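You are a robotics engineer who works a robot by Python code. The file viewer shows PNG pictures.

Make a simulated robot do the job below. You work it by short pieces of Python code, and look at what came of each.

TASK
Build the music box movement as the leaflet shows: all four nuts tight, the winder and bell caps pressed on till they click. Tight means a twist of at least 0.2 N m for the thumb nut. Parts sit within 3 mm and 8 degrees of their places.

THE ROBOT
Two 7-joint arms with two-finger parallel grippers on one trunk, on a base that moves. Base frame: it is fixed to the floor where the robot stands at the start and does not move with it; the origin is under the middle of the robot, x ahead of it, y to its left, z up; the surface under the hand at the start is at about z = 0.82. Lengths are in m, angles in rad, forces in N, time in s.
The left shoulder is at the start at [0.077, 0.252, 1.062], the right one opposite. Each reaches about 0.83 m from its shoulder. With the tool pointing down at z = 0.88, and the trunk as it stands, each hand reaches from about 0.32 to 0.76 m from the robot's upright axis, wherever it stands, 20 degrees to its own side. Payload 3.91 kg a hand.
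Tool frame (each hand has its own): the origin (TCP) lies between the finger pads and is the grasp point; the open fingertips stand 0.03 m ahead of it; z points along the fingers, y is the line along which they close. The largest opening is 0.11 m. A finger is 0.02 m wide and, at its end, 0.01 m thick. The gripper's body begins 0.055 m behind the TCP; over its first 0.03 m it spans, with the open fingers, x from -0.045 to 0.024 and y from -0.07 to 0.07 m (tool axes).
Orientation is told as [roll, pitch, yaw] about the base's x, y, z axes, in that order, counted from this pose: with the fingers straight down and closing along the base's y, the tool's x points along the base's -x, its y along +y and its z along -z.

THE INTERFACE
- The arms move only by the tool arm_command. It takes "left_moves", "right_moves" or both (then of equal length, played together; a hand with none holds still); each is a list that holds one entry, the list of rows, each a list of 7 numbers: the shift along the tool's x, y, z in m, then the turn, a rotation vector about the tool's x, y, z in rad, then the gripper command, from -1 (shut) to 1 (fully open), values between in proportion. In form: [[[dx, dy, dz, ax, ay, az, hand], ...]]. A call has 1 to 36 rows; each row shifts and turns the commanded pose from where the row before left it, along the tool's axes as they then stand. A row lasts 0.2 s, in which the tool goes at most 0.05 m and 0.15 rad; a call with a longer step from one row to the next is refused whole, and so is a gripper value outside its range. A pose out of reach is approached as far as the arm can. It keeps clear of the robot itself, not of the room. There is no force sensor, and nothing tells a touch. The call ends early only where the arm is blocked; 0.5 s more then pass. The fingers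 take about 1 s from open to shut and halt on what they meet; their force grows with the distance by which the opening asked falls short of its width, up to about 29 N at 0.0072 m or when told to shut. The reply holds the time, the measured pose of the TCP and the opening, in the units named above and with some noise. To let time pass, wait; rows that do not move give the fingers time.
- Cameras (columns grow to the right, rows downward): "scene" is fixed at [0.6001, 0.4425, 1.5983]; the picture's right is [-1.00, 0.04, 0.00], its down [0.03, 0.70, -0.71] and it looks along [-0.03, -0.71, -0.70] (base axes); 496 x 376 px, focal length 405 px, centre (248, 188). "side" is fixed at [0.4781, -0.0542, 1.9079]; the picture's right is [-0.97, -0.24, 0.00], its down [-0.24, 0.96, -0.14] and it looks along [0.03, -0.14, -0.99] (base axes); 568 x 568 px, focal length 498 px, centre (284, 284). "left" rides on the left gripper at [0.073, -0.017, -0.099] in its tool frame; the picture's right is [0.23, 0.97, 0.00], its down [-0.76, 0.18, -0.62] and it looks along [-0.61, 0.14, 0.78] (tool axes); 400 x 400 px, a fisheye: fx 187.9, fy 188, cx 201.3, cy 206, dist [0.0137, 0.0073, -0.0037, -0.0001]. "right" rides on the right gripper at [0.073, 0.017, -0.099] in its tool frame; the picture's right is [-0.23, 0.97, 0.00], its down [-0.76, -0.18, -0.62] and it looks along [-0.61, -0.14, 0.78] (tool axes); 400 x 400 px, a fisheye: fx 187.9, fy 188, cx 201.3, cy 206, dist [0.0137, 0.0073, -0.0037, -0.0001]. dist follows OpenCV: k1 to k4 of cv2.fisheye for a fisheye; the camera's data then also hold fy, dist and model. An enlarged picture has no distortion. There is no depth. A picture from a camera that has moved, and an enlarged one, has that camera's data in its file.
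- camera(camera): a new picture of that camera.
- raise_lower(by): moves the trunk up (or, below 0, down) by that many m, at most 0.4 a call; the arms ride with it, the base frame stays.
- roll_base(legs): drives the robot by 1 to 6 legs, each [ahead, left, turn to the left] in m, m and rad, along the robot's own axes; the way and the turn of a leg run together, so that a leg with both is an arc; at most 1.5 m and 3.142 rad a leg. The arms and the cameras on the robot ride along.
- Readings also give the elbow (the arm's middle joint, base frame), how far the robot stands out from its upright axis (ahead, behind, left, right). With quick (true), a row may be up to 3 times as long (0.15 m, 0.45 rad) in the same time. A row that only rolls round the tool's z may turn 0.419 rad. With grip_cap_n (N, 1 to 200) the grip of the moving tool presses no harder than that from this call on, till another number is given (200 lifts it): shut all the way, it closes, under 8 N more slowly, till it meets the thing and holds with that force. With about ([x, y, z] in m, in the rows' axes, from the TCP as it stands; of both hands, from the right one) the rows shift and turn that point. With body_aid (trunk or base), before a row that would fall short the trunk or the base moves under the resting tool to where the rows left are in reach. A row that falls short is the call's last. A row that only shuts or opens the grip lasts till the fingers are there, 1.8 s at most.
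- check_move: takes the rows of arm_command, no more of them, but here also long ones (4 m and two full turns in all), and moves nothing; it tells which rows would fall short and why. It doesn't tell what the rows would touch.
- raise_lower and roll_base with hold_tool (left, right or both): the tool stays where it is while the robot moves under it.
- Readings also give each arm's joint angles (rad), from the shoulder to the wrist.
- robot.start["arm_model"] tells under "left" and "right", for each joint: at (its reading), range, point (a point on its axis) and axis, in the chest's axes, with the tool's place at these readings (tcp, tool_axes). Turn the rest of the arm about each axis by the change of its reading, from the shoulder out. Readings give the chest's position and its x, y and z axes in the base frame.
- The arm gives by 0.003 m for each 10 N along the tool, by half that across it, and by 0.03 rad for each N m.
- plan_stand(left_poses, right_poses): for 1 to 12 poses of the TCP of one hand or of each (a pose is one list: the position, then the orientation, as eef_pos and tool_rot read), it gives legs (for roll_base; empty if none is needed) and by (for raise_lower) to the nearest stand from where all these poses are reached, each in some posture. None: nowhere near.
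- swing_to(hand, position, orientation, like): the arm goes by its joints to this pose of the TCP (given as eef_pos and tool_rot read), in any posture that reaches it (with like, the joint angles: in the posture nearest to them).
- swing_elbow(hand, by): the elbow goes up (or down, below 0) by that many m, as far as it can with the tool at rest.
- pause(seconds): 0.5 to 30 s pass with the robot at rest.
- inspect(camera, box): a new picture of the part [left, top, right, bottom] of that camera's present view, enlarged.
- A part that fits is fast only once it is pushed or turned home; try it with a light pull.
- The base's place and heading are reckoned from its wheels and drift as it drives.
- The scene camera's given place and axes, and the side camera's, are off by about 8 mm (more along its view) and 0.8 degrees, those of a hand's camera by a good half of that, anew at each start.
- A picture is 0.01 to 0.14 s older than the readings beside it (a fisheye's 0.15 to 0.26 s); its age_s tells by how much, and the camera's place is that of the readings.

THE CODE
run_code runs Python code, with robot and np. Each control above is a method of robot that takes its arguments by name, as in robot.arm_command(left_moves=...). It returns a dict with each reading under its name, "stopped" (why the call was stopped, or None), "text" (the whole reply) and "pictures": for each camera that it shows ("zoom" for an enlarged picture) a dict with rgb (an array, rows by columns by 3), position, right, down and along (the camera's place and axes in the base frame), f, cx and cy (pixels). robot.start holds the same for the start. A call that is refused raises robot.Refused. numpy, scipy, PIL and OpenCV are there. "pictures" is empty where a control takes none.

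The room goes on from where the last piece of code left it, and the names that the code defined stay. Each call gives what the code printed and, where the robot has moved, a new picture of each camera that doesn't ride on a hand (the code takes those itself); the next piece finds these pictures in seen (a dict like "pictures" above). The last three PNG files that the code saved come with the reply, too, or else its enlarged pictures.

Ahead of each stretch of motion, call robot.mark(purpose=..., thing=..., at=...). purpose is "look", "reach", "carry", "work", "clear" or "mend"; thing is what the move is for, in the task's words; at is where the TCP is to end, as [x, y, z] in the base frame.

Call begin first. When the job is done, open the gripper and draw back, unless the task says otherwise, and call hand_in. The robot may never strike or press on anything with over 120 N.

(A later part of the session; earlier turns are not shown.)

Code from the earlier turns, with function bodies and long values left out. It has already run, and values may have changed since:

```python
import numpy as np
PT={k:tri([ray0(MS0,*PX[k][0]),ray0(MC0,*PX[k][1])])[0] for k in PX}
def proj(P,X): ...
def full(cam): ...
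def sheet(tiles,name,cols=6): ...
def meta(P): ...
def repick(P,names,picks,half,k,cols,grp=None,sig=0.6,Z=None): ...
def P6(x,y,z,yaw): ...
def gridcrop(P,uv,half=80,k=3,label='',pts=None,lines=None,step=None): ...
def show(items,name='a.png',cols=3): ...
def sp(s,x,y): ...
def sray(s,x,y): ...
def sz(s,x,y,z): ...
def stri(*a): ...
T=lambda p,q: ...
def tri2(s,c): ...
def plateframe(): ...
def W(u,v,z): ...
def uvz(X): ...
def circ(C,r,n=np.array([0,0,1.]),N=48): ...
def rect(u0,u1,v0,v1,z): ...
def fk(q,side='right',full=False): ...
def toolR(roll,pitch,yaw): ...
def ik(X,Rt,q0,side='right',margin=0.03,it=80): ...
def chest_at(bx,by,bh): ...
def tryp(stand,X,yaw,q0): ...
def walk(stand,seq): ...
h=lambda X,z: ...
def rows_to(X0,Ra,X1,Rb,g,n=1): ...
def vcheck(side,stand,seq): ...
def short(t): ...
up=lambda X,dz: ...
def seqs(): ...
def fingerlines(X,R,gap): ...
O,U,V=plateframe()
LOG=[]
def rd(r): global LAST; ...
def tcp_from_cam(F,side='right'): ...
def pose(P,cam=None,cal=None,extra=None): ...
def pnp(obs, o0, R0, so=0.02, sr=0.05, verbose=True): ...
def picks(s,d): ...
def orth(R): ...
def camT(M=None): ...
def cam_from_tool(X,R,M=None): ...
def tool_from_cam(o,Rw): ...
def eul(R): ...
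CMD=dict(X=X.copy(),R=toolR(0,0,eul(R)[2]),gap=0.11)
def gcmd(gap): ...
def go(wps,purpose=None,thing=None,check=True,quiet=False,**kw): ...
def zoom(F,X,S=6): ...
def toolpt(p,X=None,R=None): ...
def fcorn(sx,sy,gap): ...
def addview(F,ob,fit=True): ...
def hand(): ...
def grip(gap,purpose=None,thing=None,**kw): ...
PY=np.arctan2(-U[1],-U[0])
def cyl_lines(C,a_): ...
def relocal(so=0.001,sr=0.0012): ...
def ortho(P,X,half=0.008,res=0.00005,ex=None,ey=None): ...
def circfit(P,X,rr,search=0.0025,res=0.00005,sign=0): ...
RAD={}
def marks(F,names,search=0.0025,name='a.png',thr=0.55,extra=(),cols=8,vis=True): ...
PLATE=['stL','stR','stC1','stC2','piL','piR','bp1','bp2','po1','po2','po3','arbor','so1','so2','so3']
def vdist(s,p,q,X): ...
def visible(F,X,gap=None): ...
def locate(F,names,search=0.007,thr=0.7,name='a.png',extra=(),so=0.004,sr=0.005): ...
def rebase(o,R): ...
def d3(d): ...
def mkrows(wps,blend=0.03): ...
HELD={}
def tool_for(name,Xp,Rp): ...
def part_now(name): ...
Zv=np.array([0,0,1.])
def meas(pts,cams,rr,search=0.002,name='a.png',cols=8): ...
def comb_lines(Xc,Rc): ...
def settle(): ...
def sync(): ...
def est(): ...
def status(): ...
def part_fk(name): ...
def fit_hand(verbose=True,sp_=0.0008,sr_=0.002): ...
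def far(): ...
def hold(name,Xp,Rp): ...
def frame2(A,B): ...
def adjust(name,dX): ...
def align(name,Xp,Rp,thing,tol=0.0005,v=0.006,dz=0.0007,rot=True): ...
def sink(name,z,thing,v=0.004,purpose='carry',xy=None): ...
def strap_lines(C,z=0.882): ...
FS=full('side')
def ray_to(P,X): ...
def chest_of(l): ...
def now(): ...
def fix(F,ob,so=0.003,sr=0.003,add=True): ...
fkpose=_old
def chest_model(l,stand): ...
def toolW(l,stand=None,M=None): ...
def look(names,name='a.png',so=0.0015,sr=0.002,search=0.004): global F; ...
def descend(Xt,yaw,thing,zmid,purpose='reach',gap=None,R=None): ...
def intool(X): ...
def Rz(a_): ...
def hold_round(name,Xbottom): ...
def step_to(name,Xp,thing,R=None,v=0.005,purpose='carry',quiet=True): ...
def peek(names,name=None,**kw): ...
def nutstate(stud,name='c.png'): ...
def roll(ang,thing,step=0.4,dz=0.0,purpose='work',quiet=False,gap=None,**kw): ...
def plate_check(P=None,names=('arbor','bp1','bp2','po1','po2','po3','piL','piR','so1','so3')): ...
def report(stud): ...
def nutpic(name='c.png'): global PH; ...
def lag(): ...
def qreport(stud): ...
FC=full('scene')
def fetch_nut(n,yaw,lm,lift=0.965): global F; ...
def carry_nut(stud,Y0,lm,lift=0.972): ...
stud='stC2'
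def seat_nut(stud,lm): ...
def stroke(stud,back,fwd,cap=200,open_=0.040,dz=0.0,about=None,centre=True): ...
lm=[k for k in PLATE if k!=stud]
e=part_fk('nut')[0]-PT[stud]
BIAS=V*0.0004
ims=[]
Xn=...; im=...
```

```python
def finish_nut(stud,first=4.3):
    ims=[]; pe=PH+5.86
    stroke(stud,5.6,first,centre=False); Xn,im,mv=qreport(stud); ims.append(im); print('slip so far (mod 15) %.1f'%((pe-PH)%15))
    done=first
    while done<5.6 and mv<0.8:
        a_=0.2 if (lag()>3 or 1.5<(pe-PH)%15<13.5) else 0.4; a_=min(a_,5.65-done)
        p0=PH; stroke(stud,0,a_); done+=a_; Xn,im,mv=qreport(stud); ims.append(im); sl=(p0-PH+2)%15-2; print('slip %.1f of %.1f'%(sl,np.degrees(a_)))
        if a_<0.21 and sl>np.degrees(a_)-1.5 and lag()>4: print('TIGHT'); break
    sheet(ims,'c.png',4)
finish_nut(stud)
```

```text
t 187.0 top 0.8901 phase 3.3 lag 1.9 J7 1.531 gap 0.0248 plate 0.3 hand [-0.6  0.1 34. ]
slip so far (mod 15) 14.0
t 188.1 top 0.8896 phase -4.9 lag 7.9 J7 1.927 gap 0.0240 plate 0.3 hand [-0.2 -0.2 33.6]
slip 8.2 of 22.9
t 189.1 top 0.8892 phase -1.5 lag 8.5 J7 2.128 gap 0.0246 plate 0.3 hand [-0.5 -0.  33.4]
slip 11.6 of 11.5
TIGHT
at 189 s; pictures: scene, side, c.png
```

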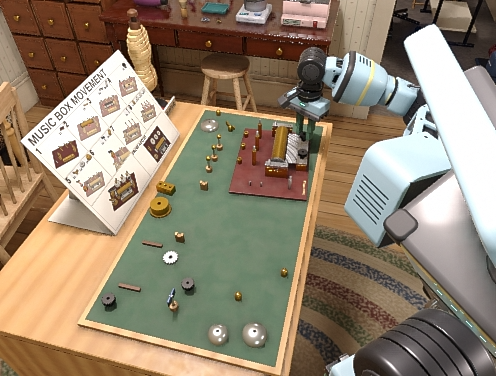

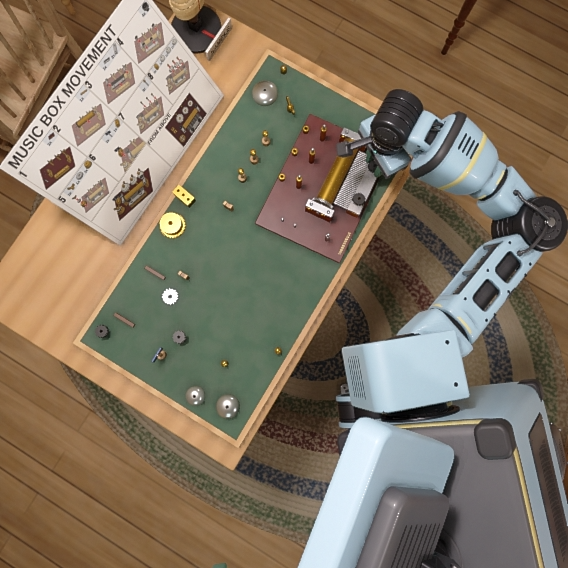

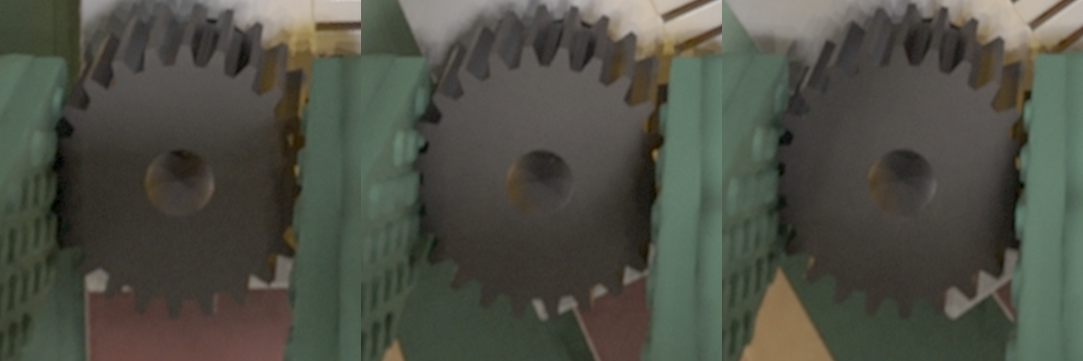

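```python
grip(0.042,'clear','thumb nut'); far(); PLATE.remove('stC2')
fetch_nut('n2',0.3,['n1','n2','ratchet','bellS','bellM'])
stud='stR'; lm=[k for k in PLATE if k!=stud]; carry_nut(stud,2.4,lm,lift=0.975)
```

```text
t 189.6 fk uvz [ 0.132  -0.0662  0.9131] eul [-0.001  -0.0049 -2.4009] | fk-cmd [-0.5 -0.4 -0. ] eef-fk [ 0.  -0.1  0. ] rot err [ 1.4 -0.8  1.5] | gap 0.0419 | q [-0.869  0.56   1.714  1.925  1.534 -1.819  2.135]
t 195.2 fk uvz [-0.3725  0.1513  0.8957] eul [-0.0024  0.0001  0.3023] | fk-cmd [-0.9 -0.  -1.3] eef-fk [1.  0.5 0.9] rot err [-2.3 -0.6  2.3] | gap 0.0475 | q [-0.826  1.991  1.421  1.847  1.642 -1.571  0.791]
['n2', 'ratchet']
FIX n=2 uvz [-0.3723  0.1509  0.8961] eul [-0.0028  0.      0.3027] true-fk [ 0.2 -0.5  0.5] LOC [ 0.2 -0.5  0.5]
t 196.1 fk uvz [-0.3716  0.1526  0.8822] eul [ 0.0051 -0.0029  0.3038] | fk-cmd [0.  1.2 0.2] eef-fk [ 0.4 -0.2  0.7] rot err [ 5.8 -1.3  3.8] | gap 0.0475 | q [-0.845  1.986  1.403  1.845  1.628 -1.532  0.782]
t 196.9 fk uvz [-0.3706  0.1506  0.8711] eul [ 0.0043 -0.      0.3032] | fk-cmd [ 1.1  0.4 -1.2] eef-fk [0.5 0.6 0.6] rot err [4.1 1.2 3.2] | gap 0.0475 | q [-0.826  1.988  1.337  1.85   1.625 -1.487  0.785]
t 197.4 fk uvz [-0.3706  0.1505  0.8719] eul [0.0045 0.0008 0.3031] | fk-cmd [ 1.1  0.2 -0.4] eef-fk [0.5 1.1 0.5] rot err [4.  2.1 3.1] | gap 0.0243 | q [-0.824  1.988  1.337  1.85   1.627 -1.489  0.785]
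n right offset [ 0.6 -0.6  0. ] score 1.00
nut in tool [-0.0006  0.0002  0.0209]
t 202.3 fk uvz [0.178  0.0196 0.9492] eul [ 0.0019 -0.0057  2.4041] | fk-cmd [-0.4 -0.9  0.4] eef-fk [-0.2 -1.5 -0.6] rot err [2.4 5.5 4.1] | gap 0.0246 | q [-0.909  0.864  1.799  1.531  1.487 -1.88  -2.768]
['bp1', 'bp2', 'po1', 'po2', 'po3', 'so1', 'so2', 'so3']
FIX n=8 uvz [0.1779 0.0201 0.9487] eul [ 0.0052 -0.0086  2.4018] true-fk [-0.1  0.5 -0.6] LOC [ 0.1  0.1 -0.1]
err [-0.5 -0.8 11.8]
n right offset [-0.2  0.1  0. ] score 1.00
t 203.5 fk uvz [0.18   0.0211 0.9422] eul [-0.0013 -0.0025  2.4009] | fk-cmd [1.6 0.6 1.3] eef-fk [-1.   1.3  0.3] rot err [2.6 1.  0.9] | gap 0.0246 | q [-0.897  0.86   1.78   1.527  1.482 -1.861 -2.775]
['bp1', 'bp2', 'po1', 'po2', 'po3', 'so1', 'so2', 'so3']
FIX n=8 uvz [0.1797 0.0214 0.9425] eul [ 0.0005 -0.0038  2.4012] true-fk [-0.4  0.3  0.3] LOC [-0.3  0.4  0.2]
err [1.2 0.7 5.6]
at 204 s; pictures: scene, side, b.png, a.png
```

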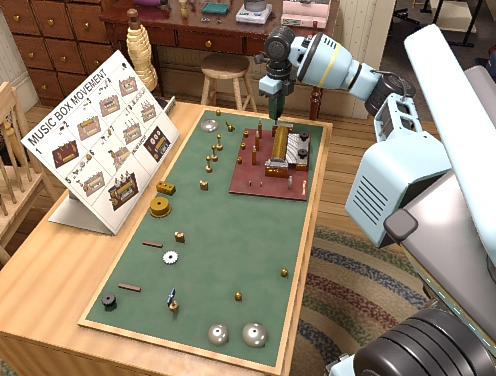

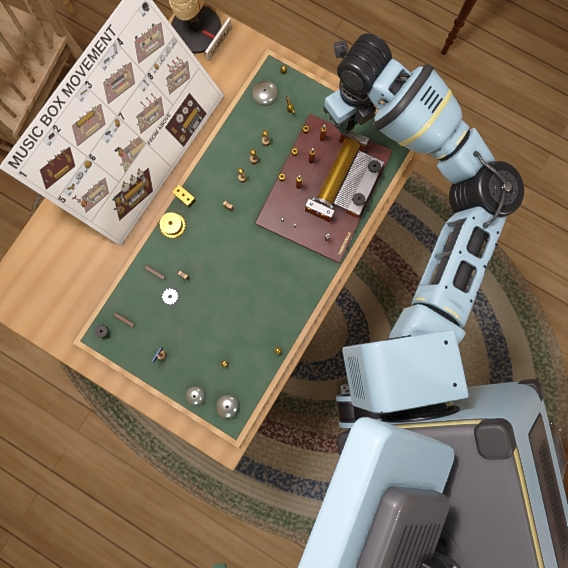

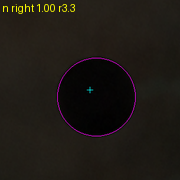

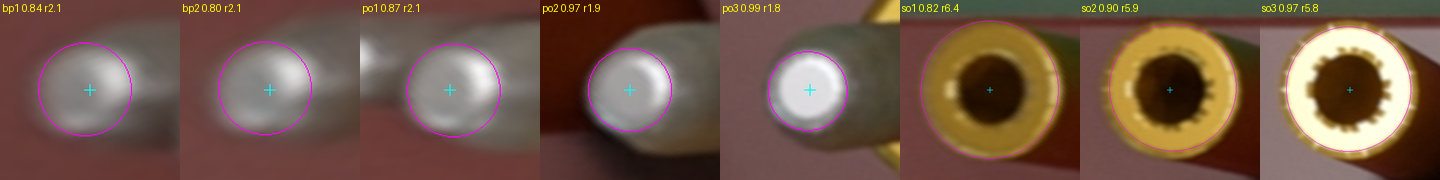

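```python
step_to('nut',up(PT[stud],0.0012),'thumb nut',v=0.003); settle(); look(lm,name=None); e=part_fk('nut')[0]-PT[stud]; print('err',d3(e))
def nutview(stud):
    FC=full('scene'); Xb=part_fk('nut')[0]; z=zoom(FC,Xb); z['rgb']=np.clip((z['rgb']/255.)**0.7*255,0,255).astype(np.uint8)
    show([gridcrop(z,proj(z,Xb),50,6,'',None,[circ(Xb,0.007),circ(PT[stud],0.002)])],'a.png')
nutview(stud)
```

```text
t 204.7 fk uvz [0.1785 0.0213 0.938 ] eul [-0.0037  0.0028  2.4022] | fk-cmd [ 0.   0.6 -0.1] eef-fk [-0.  -0.1  0.3] rot err [-1.4 -7.7  1. ] | gap 0.0246 | q [-0.887  0.852  1.766  1.539  1.48  -1.847 -2.772]
['bp1', 'bp2', 'po1', 'po2', 'po3', 'so1', 'so2', 'so3']
FIX n=8 uvz [0.1787 0.0212 0.9379] eul [-0.0053  0.0015  2.4023] true-fk [ 0.2 -0.1 -0. ] LOC [-0.1  0.2  0.2]
err [0.1 0.8 1. ]
at 205 s; pictures: scene, side, a.png
```

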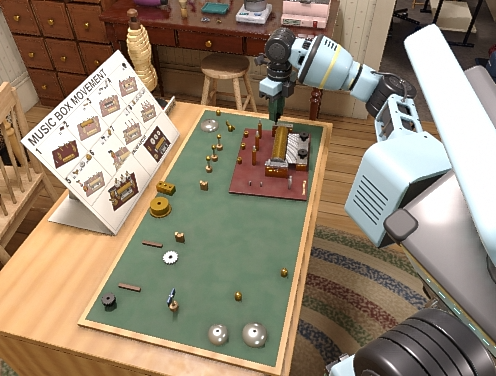

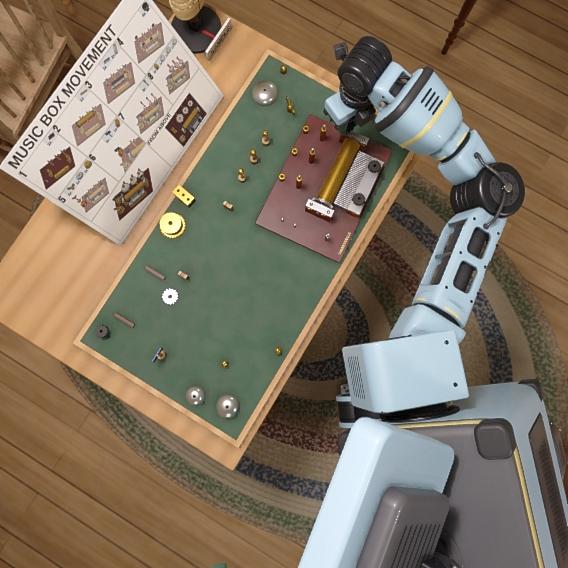

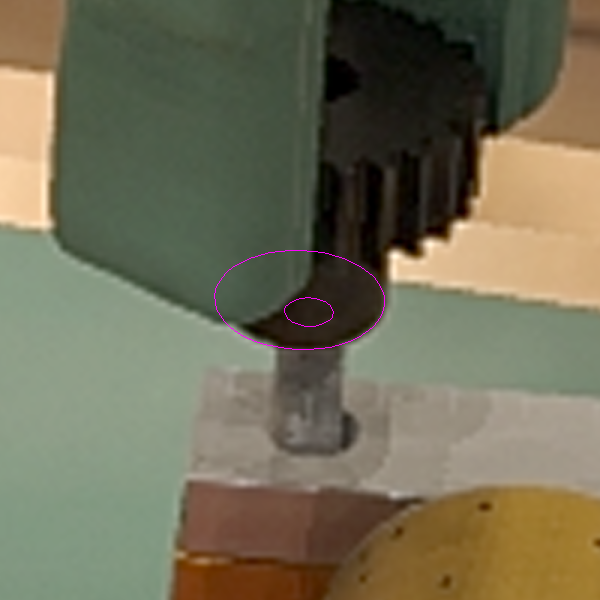

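```python
def enter_nut(stud,lm):
    e=part_fk('nut')[0]-PT[stud]
    go([dict(X=CMD['X']-h(e,0)-Zv*0.0008,t=1,b=0),dict(X=CMD['X']-h(e,0)-Zv*(e[2]+0.003),v=0.003)],'work','thumb nut',quiet=True); settle(); peek(lm); e=part_fk('nut')[0]-PT[stud]; print('err',d3(e))
    assert e[2]<-0.0015
    go([dict(X=CMD['X']-h(e,0)*0.7-Zv*(e[2]+0.0105),v=0.003)],'work','thumb nut',quiet=True)
    Xn,im,mv=qreport(stud); status()
    assert Xn[2]<PT[stud][2]+0.016
    return im
def run_down(stud):
    global BIAS
    ims=[]
    stroke(stud,0,5.6,about=HELD['nut'][0]); Xn,im,mv=qreport(stud); ims.append(im); status()
    b=CMD['X']-fkpose()[0]; BIAS=np.clip(h(b,0),-0.0006,0.0006)
    for i in range(3):
        stroke(stud,5.6,5.6,dz=(PT[stud][2]+0.0332-CMD['X'][2]) if i==0 else 0,centre=(i==0)); Xn,im,mv=qreport(stud); ims.append(im)
        if Xn[2]<PT[stud][2]+0.0107 or mv>0.8 or lag()>9: break
    sheet(ims,'c.png',4)
enter_nut(stud,lm); run_down(stud)
```

```text
t 206.1 fk uvz [0.1785 0.0192 0.9331] eul [-0.0058  0.0014  2.4025] | fk-cmd [-0.1 -1.1 -0.8] eef-fk [ 0.6 -1.3  0.4] rot err [ 0.4 -0.2  0.2] | gap 0.0246 | q [-0.88   0.843  1.752  1.548  1.478 -1.838 -2.772]
['bp2', 'po2', 'po3', 'so1', 'so2', 'so3']
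FIX n=6 uvz [0.1786 0.0196 0.9336] eul [-0.0059  0.0009  2.4027] true-fk [0.1 0.4 0.5] LOC [-0.   0.6  0.7]
err [-0.1 -0.7 -3.3]
t 207.4 top 0.9088 phase -2.0 lag -1.9 J7 -2.772 gap 0.0246 plate 0.3 hand [-0.1  0.2 35.2]
t 207.4 fk uvz [0.1781 0.0201 0.9292] eul [-0.0064  0.0039  2.4003] | fk-cmd [-0.5 -0.7  2.5] eef-fk [0. 0. 0.] rot err [-0.8 -2.6 -1.9] | gap 0.0246 | q [-0.874  0.843  1.738  1.546  1.475 -1.827 -2.772]
t 211.1 top 0.9073 phase -3.4 lag 2.7 J7 2.817 gap 0.0245 plate 0.4 hand [-0.4  0.5 34.2]
t 211.1 fk uvz [0.1778 0.0205 0.9281] eul [0.0037 0.0065 3.0882] | fk-cmd [-0.4 -0.4  1.4] eef-fk [0. 0. 0.] rot err [-6.9 -1.6  2.7] | gap 0.0245 | q [-0.764  0.853  1.747  1.552  1.396 -1.911  2.817]
t 219.1 top 0.9064 phase 3.2 lag -4.7 J7 2.826 gap 0.0247 plate 0.4 hand [-0.3  0.2 31.4]
t 227.4 top 0.9055 phase -5.2 lag -3.4 J7 2.826 gap 0.0250 plate 0.3 hand [-0.2 -0.4 31.1]
t 235.8 top 0.9046 phase -1.0 lag -1.8 J7 2.826 gap 0.0245 plate 0.3 hand [-0.4  0.1 33.1]
at 236 s; pictures: scene, side, c.png
```

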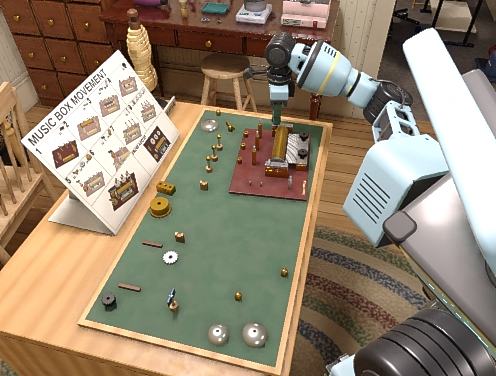

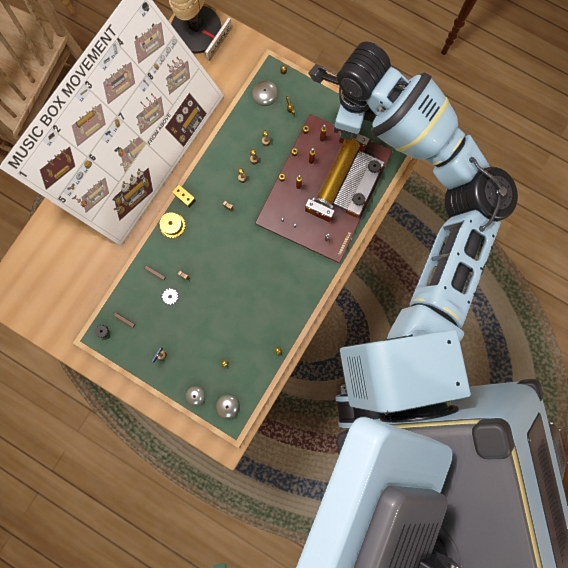

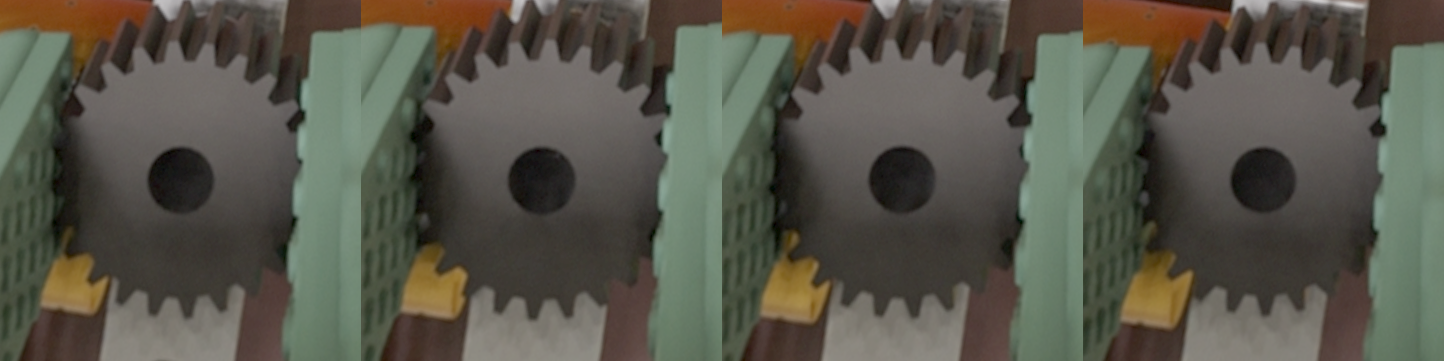

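```python
finish_nut(stud,4.5)
```

```text
t 243.1 top 0.9046 phase -3.4 lag 0.9 J7 1.721 gap 0.0252 plate 0.3 hand [ 0.5 -0.7 32.4]
slip so far (mod 15) 8.2
t 244.1 top 0.9041 phase -0.3 lag -5.1 J7 1.929 gap 0.0246 plate 0.3 hand [ 0.5 -0.8 32. ]
slip 11.9 of 11.5
t 245.2 top 0.9044 phase 4.0 lag 2.6 J7 2.122 gap 0.0248 plate 0.3 hand [ 0.1 -0.4 32.2]
slip 10.7 of 11.5
t 246.5 top 0.9041 phase -3.8 lag -3.4 J7 2.527 gap 0.0243 plate 0.4 hand [-0.1 -0.6 31.9]
slip 7.8 of 22.9
t 247.5 top 0.9043 phase 0.1 lag 4.1 J7 2.719 gap 0.0245 plate 0.3 hand [-0.3 -0.2 31.9]
slip 11.2 of 11.5
TIGHT
at 247 s; pictures: scene, side, c.png
```

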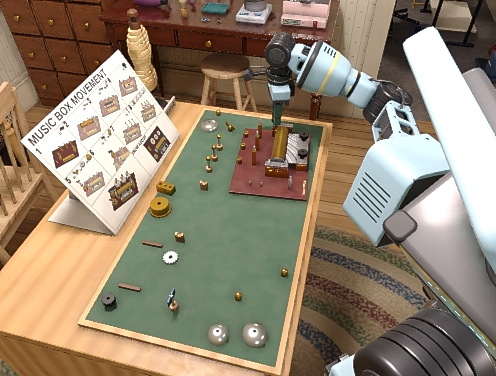

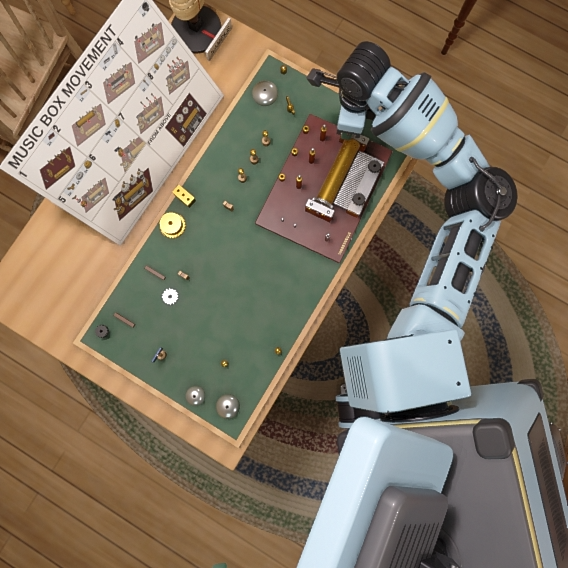

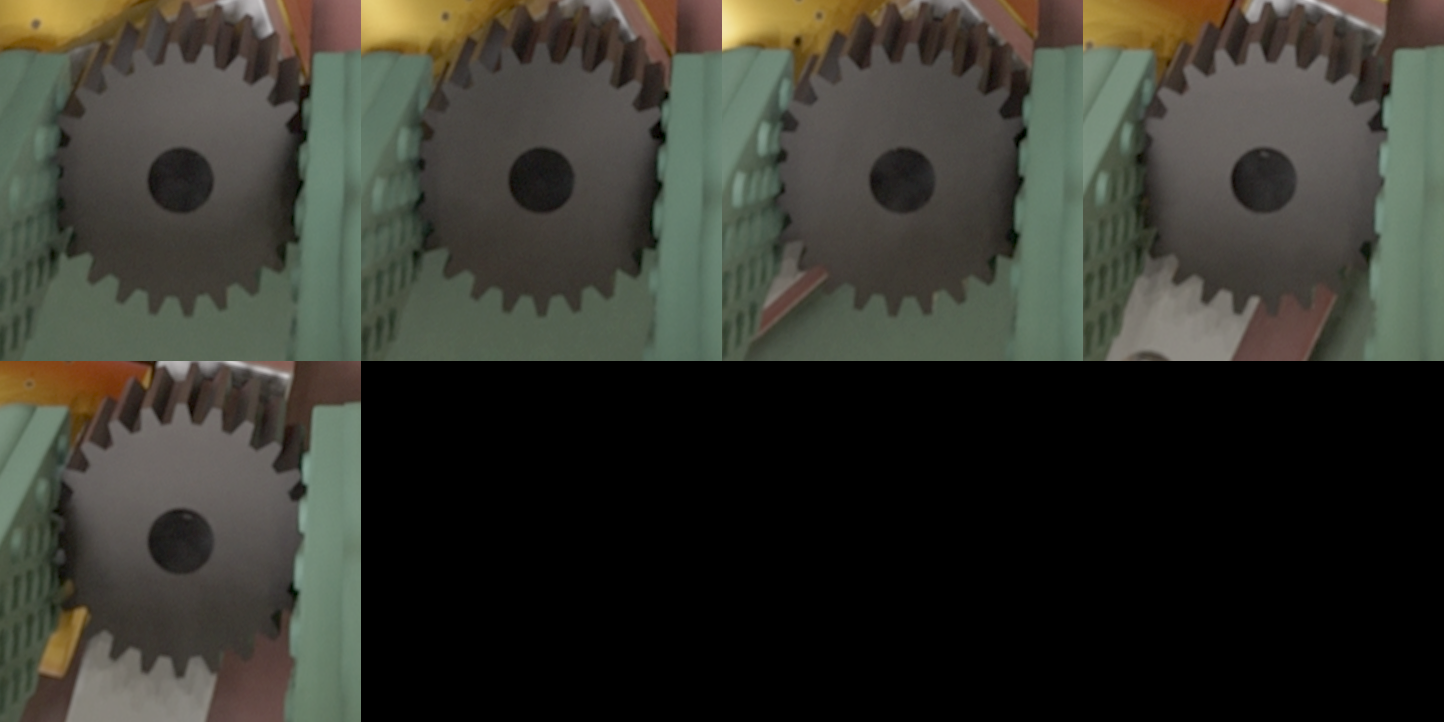

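```python
grip(0.042,'clear','thumb nut'); far(); PLATE.remove('stR')
go([dict(X=h(CMD['X'],0.975),b=0.025),dict(X=W(0.0,0.10,0.975),yaw=-1.4,b=0.04,w=0.14),dict(X=h(PT['n1'],0.95),yaw=0.3,gap=0.048,b=0.03,w=0.14),dict(X=h(PT['n1'],0.897),v=0.03)],'reach','thumb nut',quiet=True); settle()
look(['n1','ratchet','bellS','bellM'],search=0.005)
n='n1'; descend(h(PT[n],0.8725),0.3,'thumb nut',0.882)
grip(0.0,grip_cap_n=200)
F=hand(); m=meas(dict(n=PT[n]),[F],(0.003,0.0036),search=0.003,name='b.png'); print('nut in tool',intool(m[('n','right')]))
assert 0.023<LAST['right_finger_gap']<0.027
hold_round('nut',h(m[('n','right')],0.829))
stud='stL'; lm=[k for k in PLATE if k!=stud]; carry_nut(stud,3.0,lm,lift=0.975)
```

```text
t 248.0 fk uvz [0.1779 0.0197 0.9259] eul [ 0.0027  0.001  -3.1026] | fk-cmd [-0.7 -0.6 -1.3] eef-fk [ 0.  -0.2 -0. ] rot err [-5.6  3.6 -4.9] | gap 0.0417 | q [-0.792  0.852  1.735  1.55   1.415 -1.888  2.728]
t 254.5 fk uvz [-0.4333  0.3     0.8969] eul [-0.0005 -0.0038  0.3015] | fk-cmd [-1.6 -4.8 -0.1] eef-fk [1.6 0.4 2.1] rot err [ 0.7 -3.7  1.5] | gap 0.0478 | q [-0.909  2.414  1.466  0.974  1.648 -1.578  0.344]
['n1', 'ratchet']
FIX n=2 uvz [-0.4329  0.2996  0.8977] eul [-0.0006 -0.0037  0.3011] true-fk [ 0.4 -0.3  0.8] LOC [ 0.4 -0.3  0.8]
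t 255.2 fk uvz [-0.4302  0.3071  0.8816] eul [0.0026 0.0032 0.3008] | fk-cmd [ 1.4  2.3 -0.4] eef-fk [0.4 0.7 0.2] rot err [1.6 3.8 0.8] | gap 0.0478 | q [-0.937  2.433  1.459  0.915  1.653 -1.555  0.304]
t 256.0 fk uvz [-0.4316  0.3042  0.8728] eul [0.0025 0.0045 0.3005] | fk-cmd [ 1.5  1.6 -0.2] eef-fk [-0.9  1.  -0.6] rot err [1.1 5.  0.5] | gap 0.0478 | q [-0.949  2.428  1.454  0.934  1.653 -1.539  0.318]
t 256.8 fk uvz [-0.4318  0.3043  0.8728] eul [0.0028 0.0035 0.3005] | fk-cmd [ 1.3  1.8 -0.1] eef-fk [-0.7  0.9 -0.8] rot err [1.7 4.1 0.4] | gap 0.0247 | q [-0.949  2.428  1.454  0.934  1.653 -1.538  0.318]
n right offset [-0.4 -0.   0. ] score 1.00
nut in tool [-0.0007 -0.      0.0218]
t 262.6 fk uvz [0.0006 0.0241 0.9505] eul [ 0.0002 -0.0012  3.0008] | fk-cmd [0.6 3.3 0.7] eef-fk [-2.1 -0.1  0. ] rot err [-0.   1.2  0.8] | gap 0.0244 | q [-0.859  0.904  1.778  2.082  1.648 -1.901 -2.751]
['piL', 'piR', 'bp1', 'bp2', 'po1', 'po2', 'so1', 'so2', 'so3']
FIX n=9 uvz [0.     0.0245 0.9505] eul [ 0.005  -0.0029  3.    ] true-fk [-0.6  0.4  0. ] LOC [-0.2  0.1  0.9]
err [ 0.2  3.6 12.7]
n right offset [-0.   0.3  0. ] score 1.00
t 263.9 fk uvz [0.0005 0.0218 0.9424] eul [ 0.0048 -0.0009  2.9998] | fk-cmd [0.5 1.  0.6] eef-fk [ 0.8 -0.5 -1.2] rot err [-4.6  1.6 -0.2] | gap 0.0244 | q [-0.853  0.887  1.752  2.096  1.635 -1.881 -2.756]
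['piR', 'bp1', 'bp2', 'po1', 'po2', 'so1', 'so2', 'so3']
FIX n=8 uvz [0.0008 0.0209 0.9423] eul [ 0.0044 -0.0036  2.9996] true-fk [ 0.3 -0.9 -0.1] LOC [ 0.1 -0.8  0.8]
err [ 1.  -0.   4.5]
at 264 s; pictures: scene, side, b.png, a.png
```

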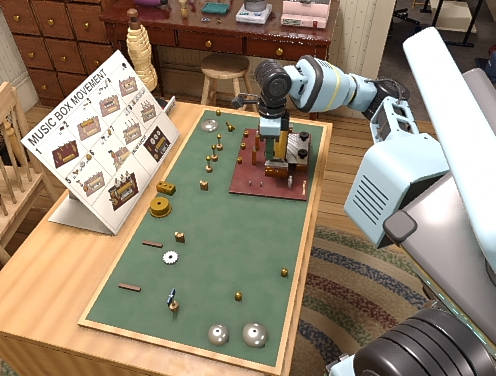

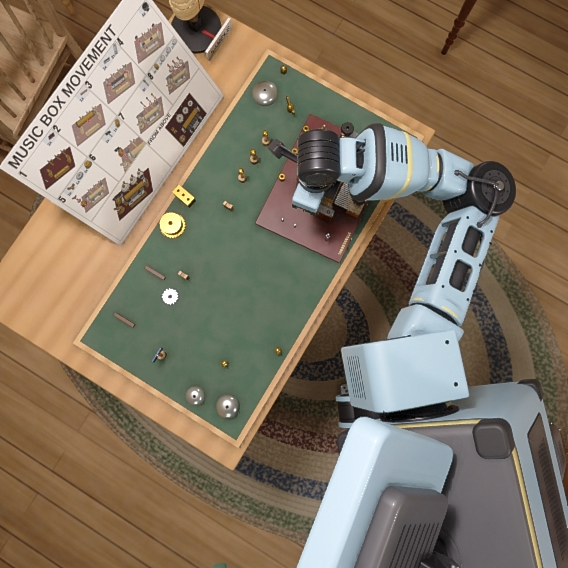

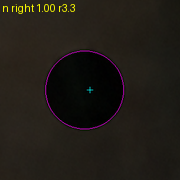

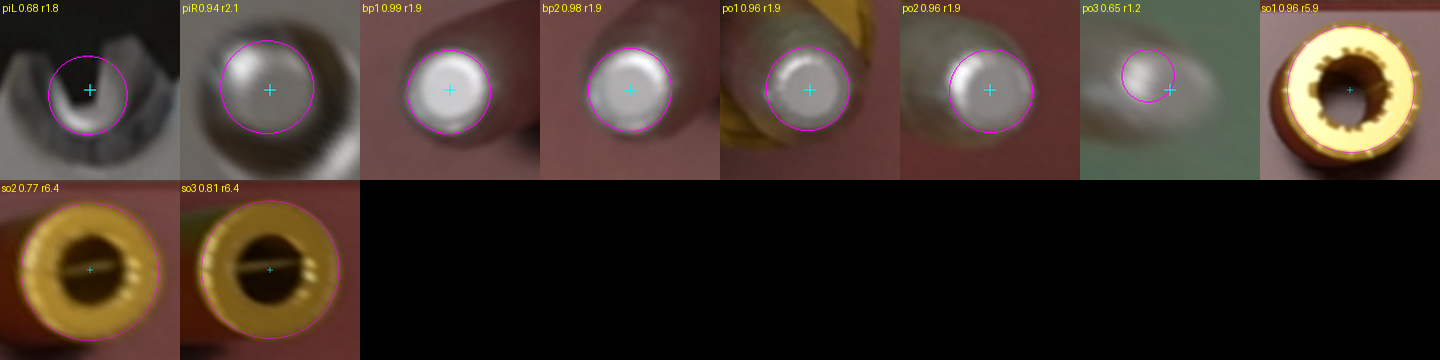

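```python
step_to('nut',up(PT[stud],0.0010),'thumb nut',v=0.003); settle(); look(lm,name=None); e=part_fk('nut')[0]-PT[stud]; print('err',d3(e)); nutview(stud)
if np.hypot(e[0],e[1])<0.0013:
    enter_nut(stud,lm)
    def run_down(stud,zh=0.0345):
        global BIAS
        ims=[]
        stroke(stud,0,5.6,about=HELD['nut'][0]); Xn,im,mv=qreport(stud); ims.append(im); status()
        b=CMD['X']-fkpose()[0]; BIAS=np.clip(h(b,0),-0.0006,0.0006)
        for i in range(3):
            stroke(stud,5.6,5.6,dz=(PT[stud][2]+zh-CMD['X'][2]) if i==0 else 0,centre=(i==0)); Xn,im,mv=qreport(stud); ims.append(im)
            if Xn[2]<PT[stud][2]+0.0107 or mv>0.8 or lag()>9: break
        sheet(ims,'c.png',4)
    run_down(stud)
```

```text
t 265.1 fk uvz [0.0007 0.0203 0.9392] eul [ 0.005  -0.0044  2.9989] | fk-cmd [ 0.9 -0.6  0.4] eef-fk [0.3 0.6 1.4] rot err [-0.5  0.9 -0.7] | gap 0.0244 | q [-0.852  0.883  1.742  2.1    1.63  -1.874 -2.756]
['piL', 'piR', 'bp1', 'bp2', 'po1', 'po2', 'so1', 'so2', 'so3']
FIX n=9 uvz [0.0006 0.0212 0.939 ] eul [ 0.0047 -0.0041  2.9997] true-fk [-0.1  0.8 -0.2] LOC [0.  0.  0.5]
err [0.8 0.2 1.2]
t 266.4 fk uvz [-0.0006  0.0214  0.9355] eul [ 0.0039 -0.003   3.0002] | fk-cmd [-0.4  0.4  0.7] eef-fk [ 0.1 -1.5 -0.6] rot err [ 0.7 -1.2  0.5] | gap 0.0244 | q [-0.85   0.881  1.73   2.105  1.625 -1.864 -2.754]
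['piL', 'piR', 'bp1', 'bp2', 'po1', 'po2', 'so1', 'so2', 'so3']
FIX n=9 uvz [-0.0006  0.0209  0.9353] eul [ 0.0042 -0.004   2.9998] true-fk [ 0.  -0.5 -0.2] LOC [ 0.1 -0.5  0.4]
err [-0.4 -0.1 -2.5]
t 267.8 top 0.9080 phase -5.9 lag -0.4 J7 -2.758 gap 0.0244 plate 0.4 hand [-0.2  0.6 36.1]
t 267.8 fk uvz [-0.0002  0.0206  0.9301] eul [ 0.0033 -0.0041  2.9993] | fk-cmd [-0.2 -0.4  3.3] eef-fk [0. 0. 0.] rot err [ 1.4 -0.1 -0.4] | gap 0.0244 | q [-0.846  0.874  1.71   2.107  1.616 -1.852 -2.758]
t 271.7 top 0.9073 phase -6.1 lag -3.3 J7 2.840 gap 0.0244 plate 0.4 hand [-0.3  0.2 35. ]
t 271.7 fk uvz [-0.0003  0.0202  0.929 ] eul [ 0.0039  0.0006 -2.6036] | fk-cmd [ 0.1 -0.7  2.2] eef-fk [0. 0. 0.] rot err [ 1.1 -7.2 -3.3] | gap 0.0244 | q [-0.955  0.86   1.766  2.107  1.662 -1.78   2.84 ]
t 279.7 top 0.9064 phase 0.9 lag 1.0 J7 2.831 gap 0.0248 plate 0.4 hand [-0.2  0.3 33.6]
t 288.0 top 0.9054 phase 6.7 lag 5.5 J7 2.827 gap 0.0247 plate 0.4 hand [-0.3  0.3 33.8]
t 295.8 top 0.9044 phase -2.7 lag -2.1 J7 2.838 gap 0.0246 plate 0.4 hand [-0.1  0.1 34.8]
at 296 s; pictures: scene, side, a.png, c.png
```

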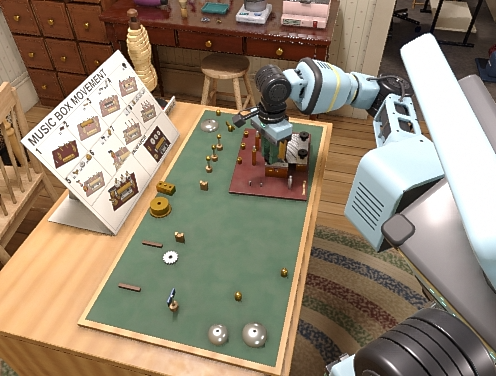

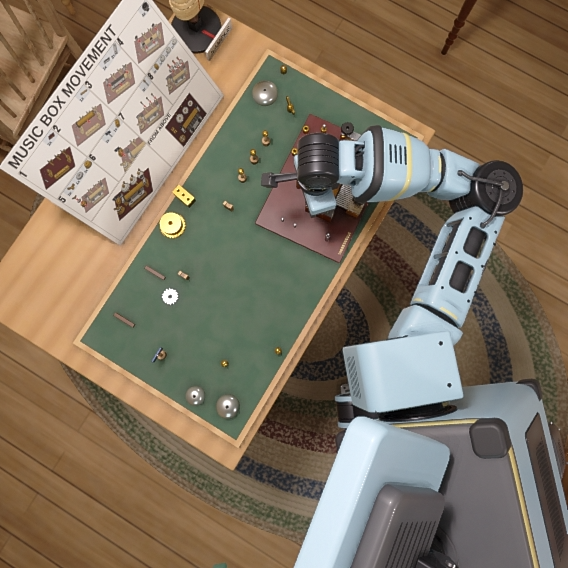

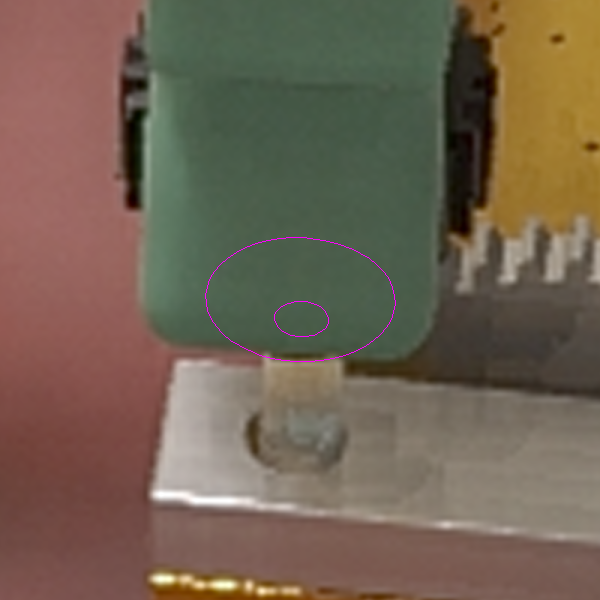

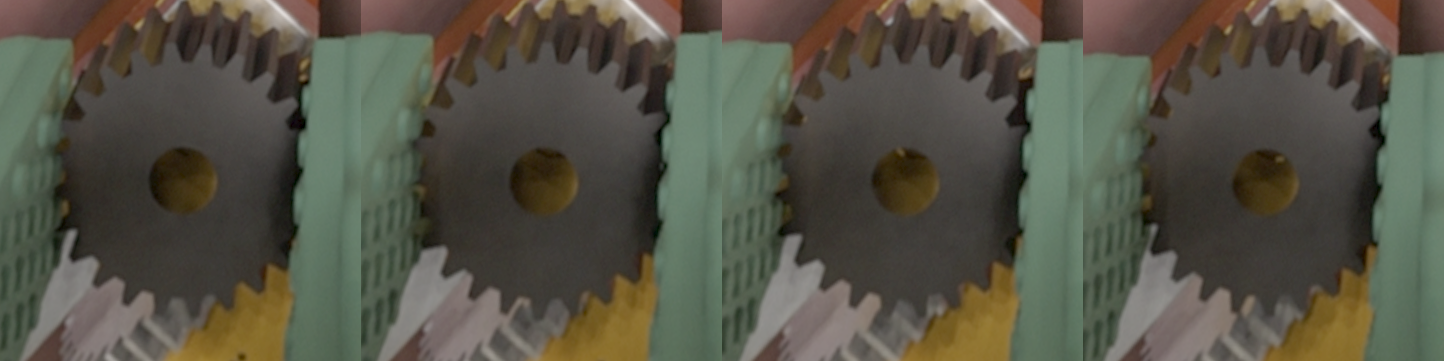

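```python
ims=[]; pe=PH+5.86
stroke(stud,5.6,4.2,dz=-0.0012,centre=False); Xn,im,mv=qreport(stud); ims.append(im); print('slip so far (mod 15) %.1f'%((pe-PH)%15))
full_slip=0
for i in range(6):
    p0=PH; stroke(stud,0,0.2); Xn,im,mv=qreport(stud); ims.append(im); sl=(p0-PH+2)%15-2; print('slip %.1f of 11.5'%sl)
    full_slip=full_slip+1 if sl>10 else 0
    if full_slip>=2 or mv>0.8: break
sheet(ims,'c.png',4)
```

```text
t 303.8 top 0.9042 phase -4.9 lag 8.1 J7 1.429 gap 0.0245 plate 0.4 hand [ 0.7  0.6 34.3]
slip so far (mod 15) 8.0
t 304.8 top 0.9040 phase -1.2 lag 11.4 J7 1.628 gap 0.0248 plate 0.4 hand [-0.2  0.1 34.2]
slip 11.3 of 11.5
t 305.8 top 0.9039 phase 2.1 lag 5.7 J7 1.834 gap 0.0243 plate 0.4 hand [-0.1  0.2 33.8]
slip 11.7 of 11.5
at 306 s; pictures: scene, side, c.png
```

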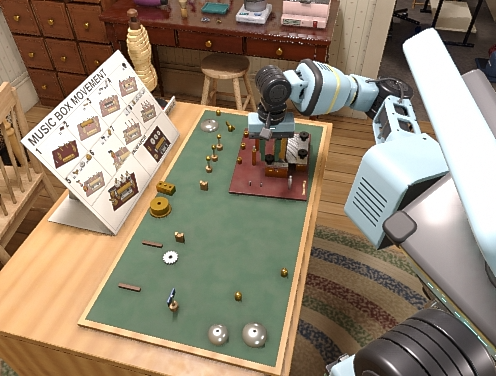

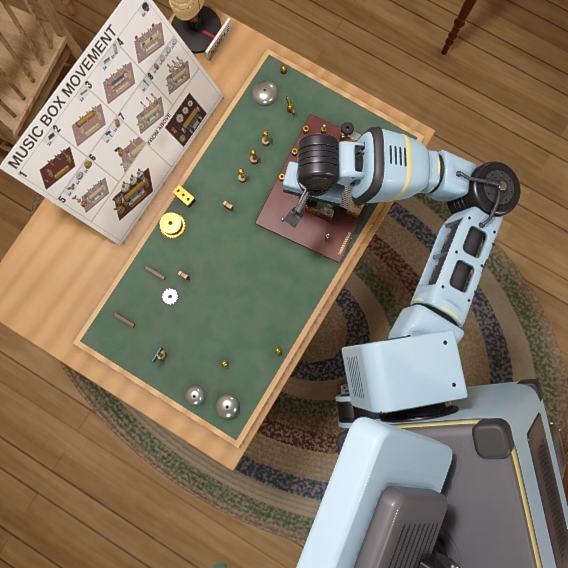

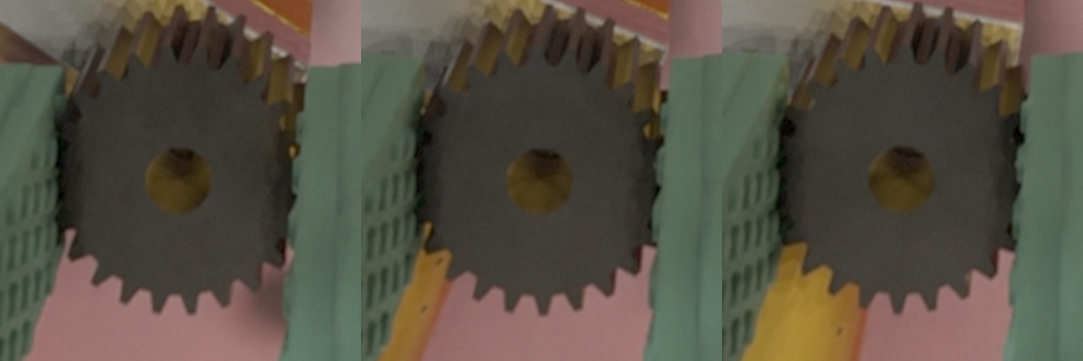

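```python
grip(0.042,'clear','thumb nut'); far(); PLATE.remove('stL')
for k,s_ in (('NL','stL'),('NR','stR'),('NC1','stC1'),('NC2','stC2')):
    PT[k]=up(PT[s_],0.0101); RAD[k]=(0.003,0.0036); PLATE.append(k)
def reach(X,yaw,gap,zh,thing,lift=0.975,via=None):
    wp=[dict(X=h(CMD['X'],lift),b=0.025)]+([via] if via else [])+[dict(X=h(X,lift),yaw=yaw,gap=gap,b=0.035,w=0.14),dict(X=h(X,zh),v=0.03)]
    go(wp,'reach',thing,quiet=True); settle()
reach(PT['barrel'],PY,0.068,0.90,'spring barrel',via=dict(X=h((CMD['X']+PT['barrel'])/2,0.975),yaw=-0.1,w=0.14))
look(['barrel','bk1','bk2','bk3','ratchet'],search=0.005)
descend(h(PT['barrel'],0.873),PY,'spring barrel',0.885)
grip(0.0,grip_cap_n=200)
F=hand(); m=meas(dict(n=PT['barrel']),[F],(0.0042,0.0052),search=0.003,name='b.png'); print('in tool',intool(m[('n','right')]))
look(['bk1','bk2','bk3','ratchet'])
m=meas(dict(n=PT['barrel']),[F],(0.0042,0.0052),search=0.003,name='b.png'); print('in tool',intool(m[('n','right')]))
FS=full('side'); FC=full('scene')
m2=meas({k:PT[k] for k in ('NL','NR','NC1','NC2')},[FS,FC],(0.003,0.0036),search=0.002,name='c.png')
```

```text
t 306.3 fk uvz [-0.0001  0.0202  0.9278] eul [-0.0022 -0.0056 -1.5946] | fk-cmd [-0.  -0.4  0.5] eef-fk [ 0.  -0.1 -0.1] rot err [-1.5 -2.3  5.7] | gap 0.0415 | q [-0.887  0.867  1.723  2.11   1.628 -1.819  1.834]
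t 312.3 fk uvz [-0.1587  0.2808  0.898 ] eul [-0.0024 -0.0009  1.3605] | fk-cmd [ 2.4  1.2 -2. ] eef-fk [1.9 1.  2.5] rot err [ 0.3 -2.6 -5.1] | gap 0.0674 | q [-0.909  1.777  1.532  1.302  1.571 -1.632 -1.021]
['bk1', 'bk2', 'bk3']
FIX n=3 uvz [-0.1591  0.2807  0.8986] eul [-0.0025 -0.001   1.361 ] true-fk [-0.5 -0.1  0.6] LOC [-0.5 -0.1  0.6]
t 313.1 fk uvz [-0.1628  0.2792  0.8851] eul [0.0048 0.0003 1.3692] | fk-cmd [-1.7 -0.4  0.1] eef-fk [-0.6  1.1 -0.3] rot err [0.7 4.8 3.6] | gap 0.0674 | q [-0.85   1.78   1.422  1.311  1.6   -1.59  -1.019]
t 314.1 fk uvz [-0.1617  0.2793  0.8741] eul [0.004  0.0001 1.3687] | fk-cmd [-2.3 -0.7  1.2] eef-fk [-1.2  0.3 -0.5] rot err [0.7 4.  3.2] | gap 0.0674 | q [-0.867  1.778  1.408  1.311  1.604 -1.559 -1.021]
t 315.1 fk uvz [-0.1619  0.2799  0.8742] eul [ 0.0048 -0.0014  1.3687] | fk-cmd [-2.5 -0.1  1.3] eef-fk [-0.9 -0.  -0.7] rot err [2.3 4.4 3.1] | gap 0.0454 | q [-0.867  1.78   1.408  1.307  1.606 -1.559 -1.023]
n right offset [ 0.2 -0.   0. ] score 0.40
Traceback (most recent call last):
  File "code91", line 12, in <module>
    F=hand(); m=meas(dict(n=PT['barrel']),[F],(0.0042,0.0052),search=0.003,name='b.png'); print('in tool',intool(m[('n','right')]))
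                                                                                                                 ~^^^^^^^^^^^^^^^
KeyError: ('n', 'right')
at 315 s; pictures: scene, side, a.png, b.png
```

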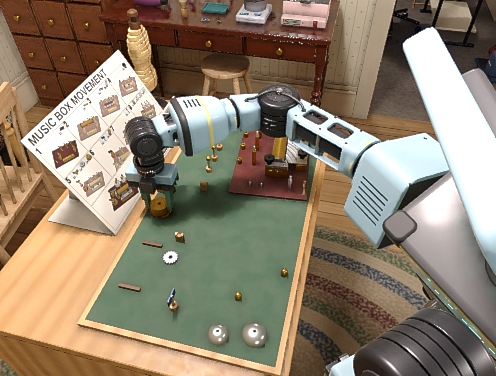

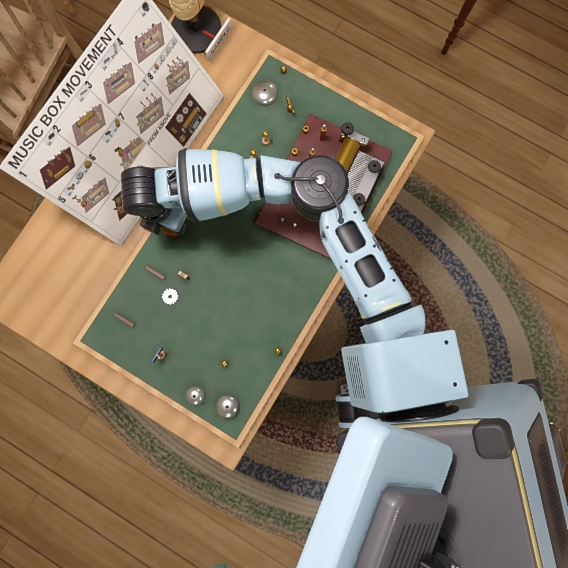

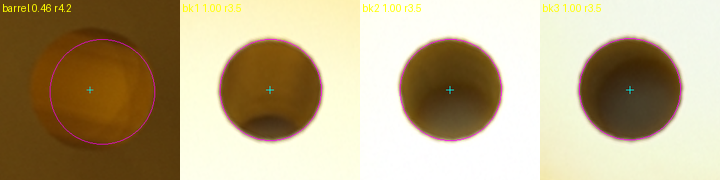

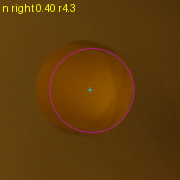

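```python
print('lowest elbow',sorted([(l['right_elbow'][2],l['right_elbow'][:2],l['time_s']) for l in LOG])[:3])
look(['bk1','bk2','bk3'],name=None)
hold_round('barrel',h(PT['barrel'],0.829)); print(HELD['barrel'][0])
def carry(name,Xp,Rh,thing,lift=0.975,lift0=None,v0=0.02,via=None):
    t,_=HELD[name]; Xh=Xp-Rh@t; lift=max(lift,Xh[2]+0.015); sync()
    wp=[dict(X=up(CMD['X'],0.013 if lift0 is None else lift0),v=v0,b=0),dict(X=h(CMD['X'],lift-0.003),b=0.025)]+([via] if via else [])+[dict(X=h(Xh,lift),R=Rh,b=0.02,w=0.14),dict(X=Xh,v=0.02)]
    go(wp,'carry',thing,quiet=True); settle()
RPY=toolR(0,0,PY)
carry('barrel',up(PT['arbor'],0.012),RPY,'spring barrel')
lm=[k for k in PLATE if k!='arbor']; look(lm); Xp,Rp=part_fk('barrel'); print('err',d3(Xp-PT['arbor']))
FS=full('side'); FC=full('scene')
m=meas(dict(n=Xp+Rp[:,2]*0.026),[F,FC,FS],(0.0042,0.0052),search=0.003,name='b.png')
```

```text
lowest elbow [(1.0081, [0.0966, -0.3646], 28.6), (1.0081, [0.0966, -0.3646], 29.1), (1.0081, [0.0966, -0.3646], 29.8)]
['bk1', 'bk2', 'bk3']
FIX n=3 uvz [-0.1614  0.2793  0.8743] eul [ 0.0049 -0.0013  1.3684] true-fk [ 0.5 -0.6  0. ] LOC [ 0.1 -0.7  0.7]
[ 0.0004 -0.0006  0.0453]
t 318.6 fk uvz [-0.0458 -0.0398  0.9437] eul [-0.0014  0.0027  1.3687] | fk-cmd [-0.2  0.7  0.3] eef-fk [ 0.7 -0.8 -0.6] rot err [-2.9 -0.9  3.1] | gap 0.0454 | q [-0.866  0.77   1.826  2.367  1.751 -1.888 -0.955]
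['piL', 'bp1', 'bp2', 'po1', 'NL', 'NC1']
FIX n=6 uvz [-0.0448 -0.0402  0.9443] eul [-0.0001  0.0025  1.3674] true-fk [ 1.  -0.4  0.6] LOC [ 1.  -1.1  1.3]
err [ 0.9  0.3 12.9]
n right offset [-0.1 -0.5  0. ] score 0.99
n scene offset [-0.1 -0.6  0. ] score 0.98
n side offset [-2.1 -1.1  0. ] score 0.49
  n tri [-0.0446 -0.0403  0.9251] pred [-0.0444 -0.0398  0.9251] err 0.05
at 319 s; pictures: scene, side, a.png, b.png
```

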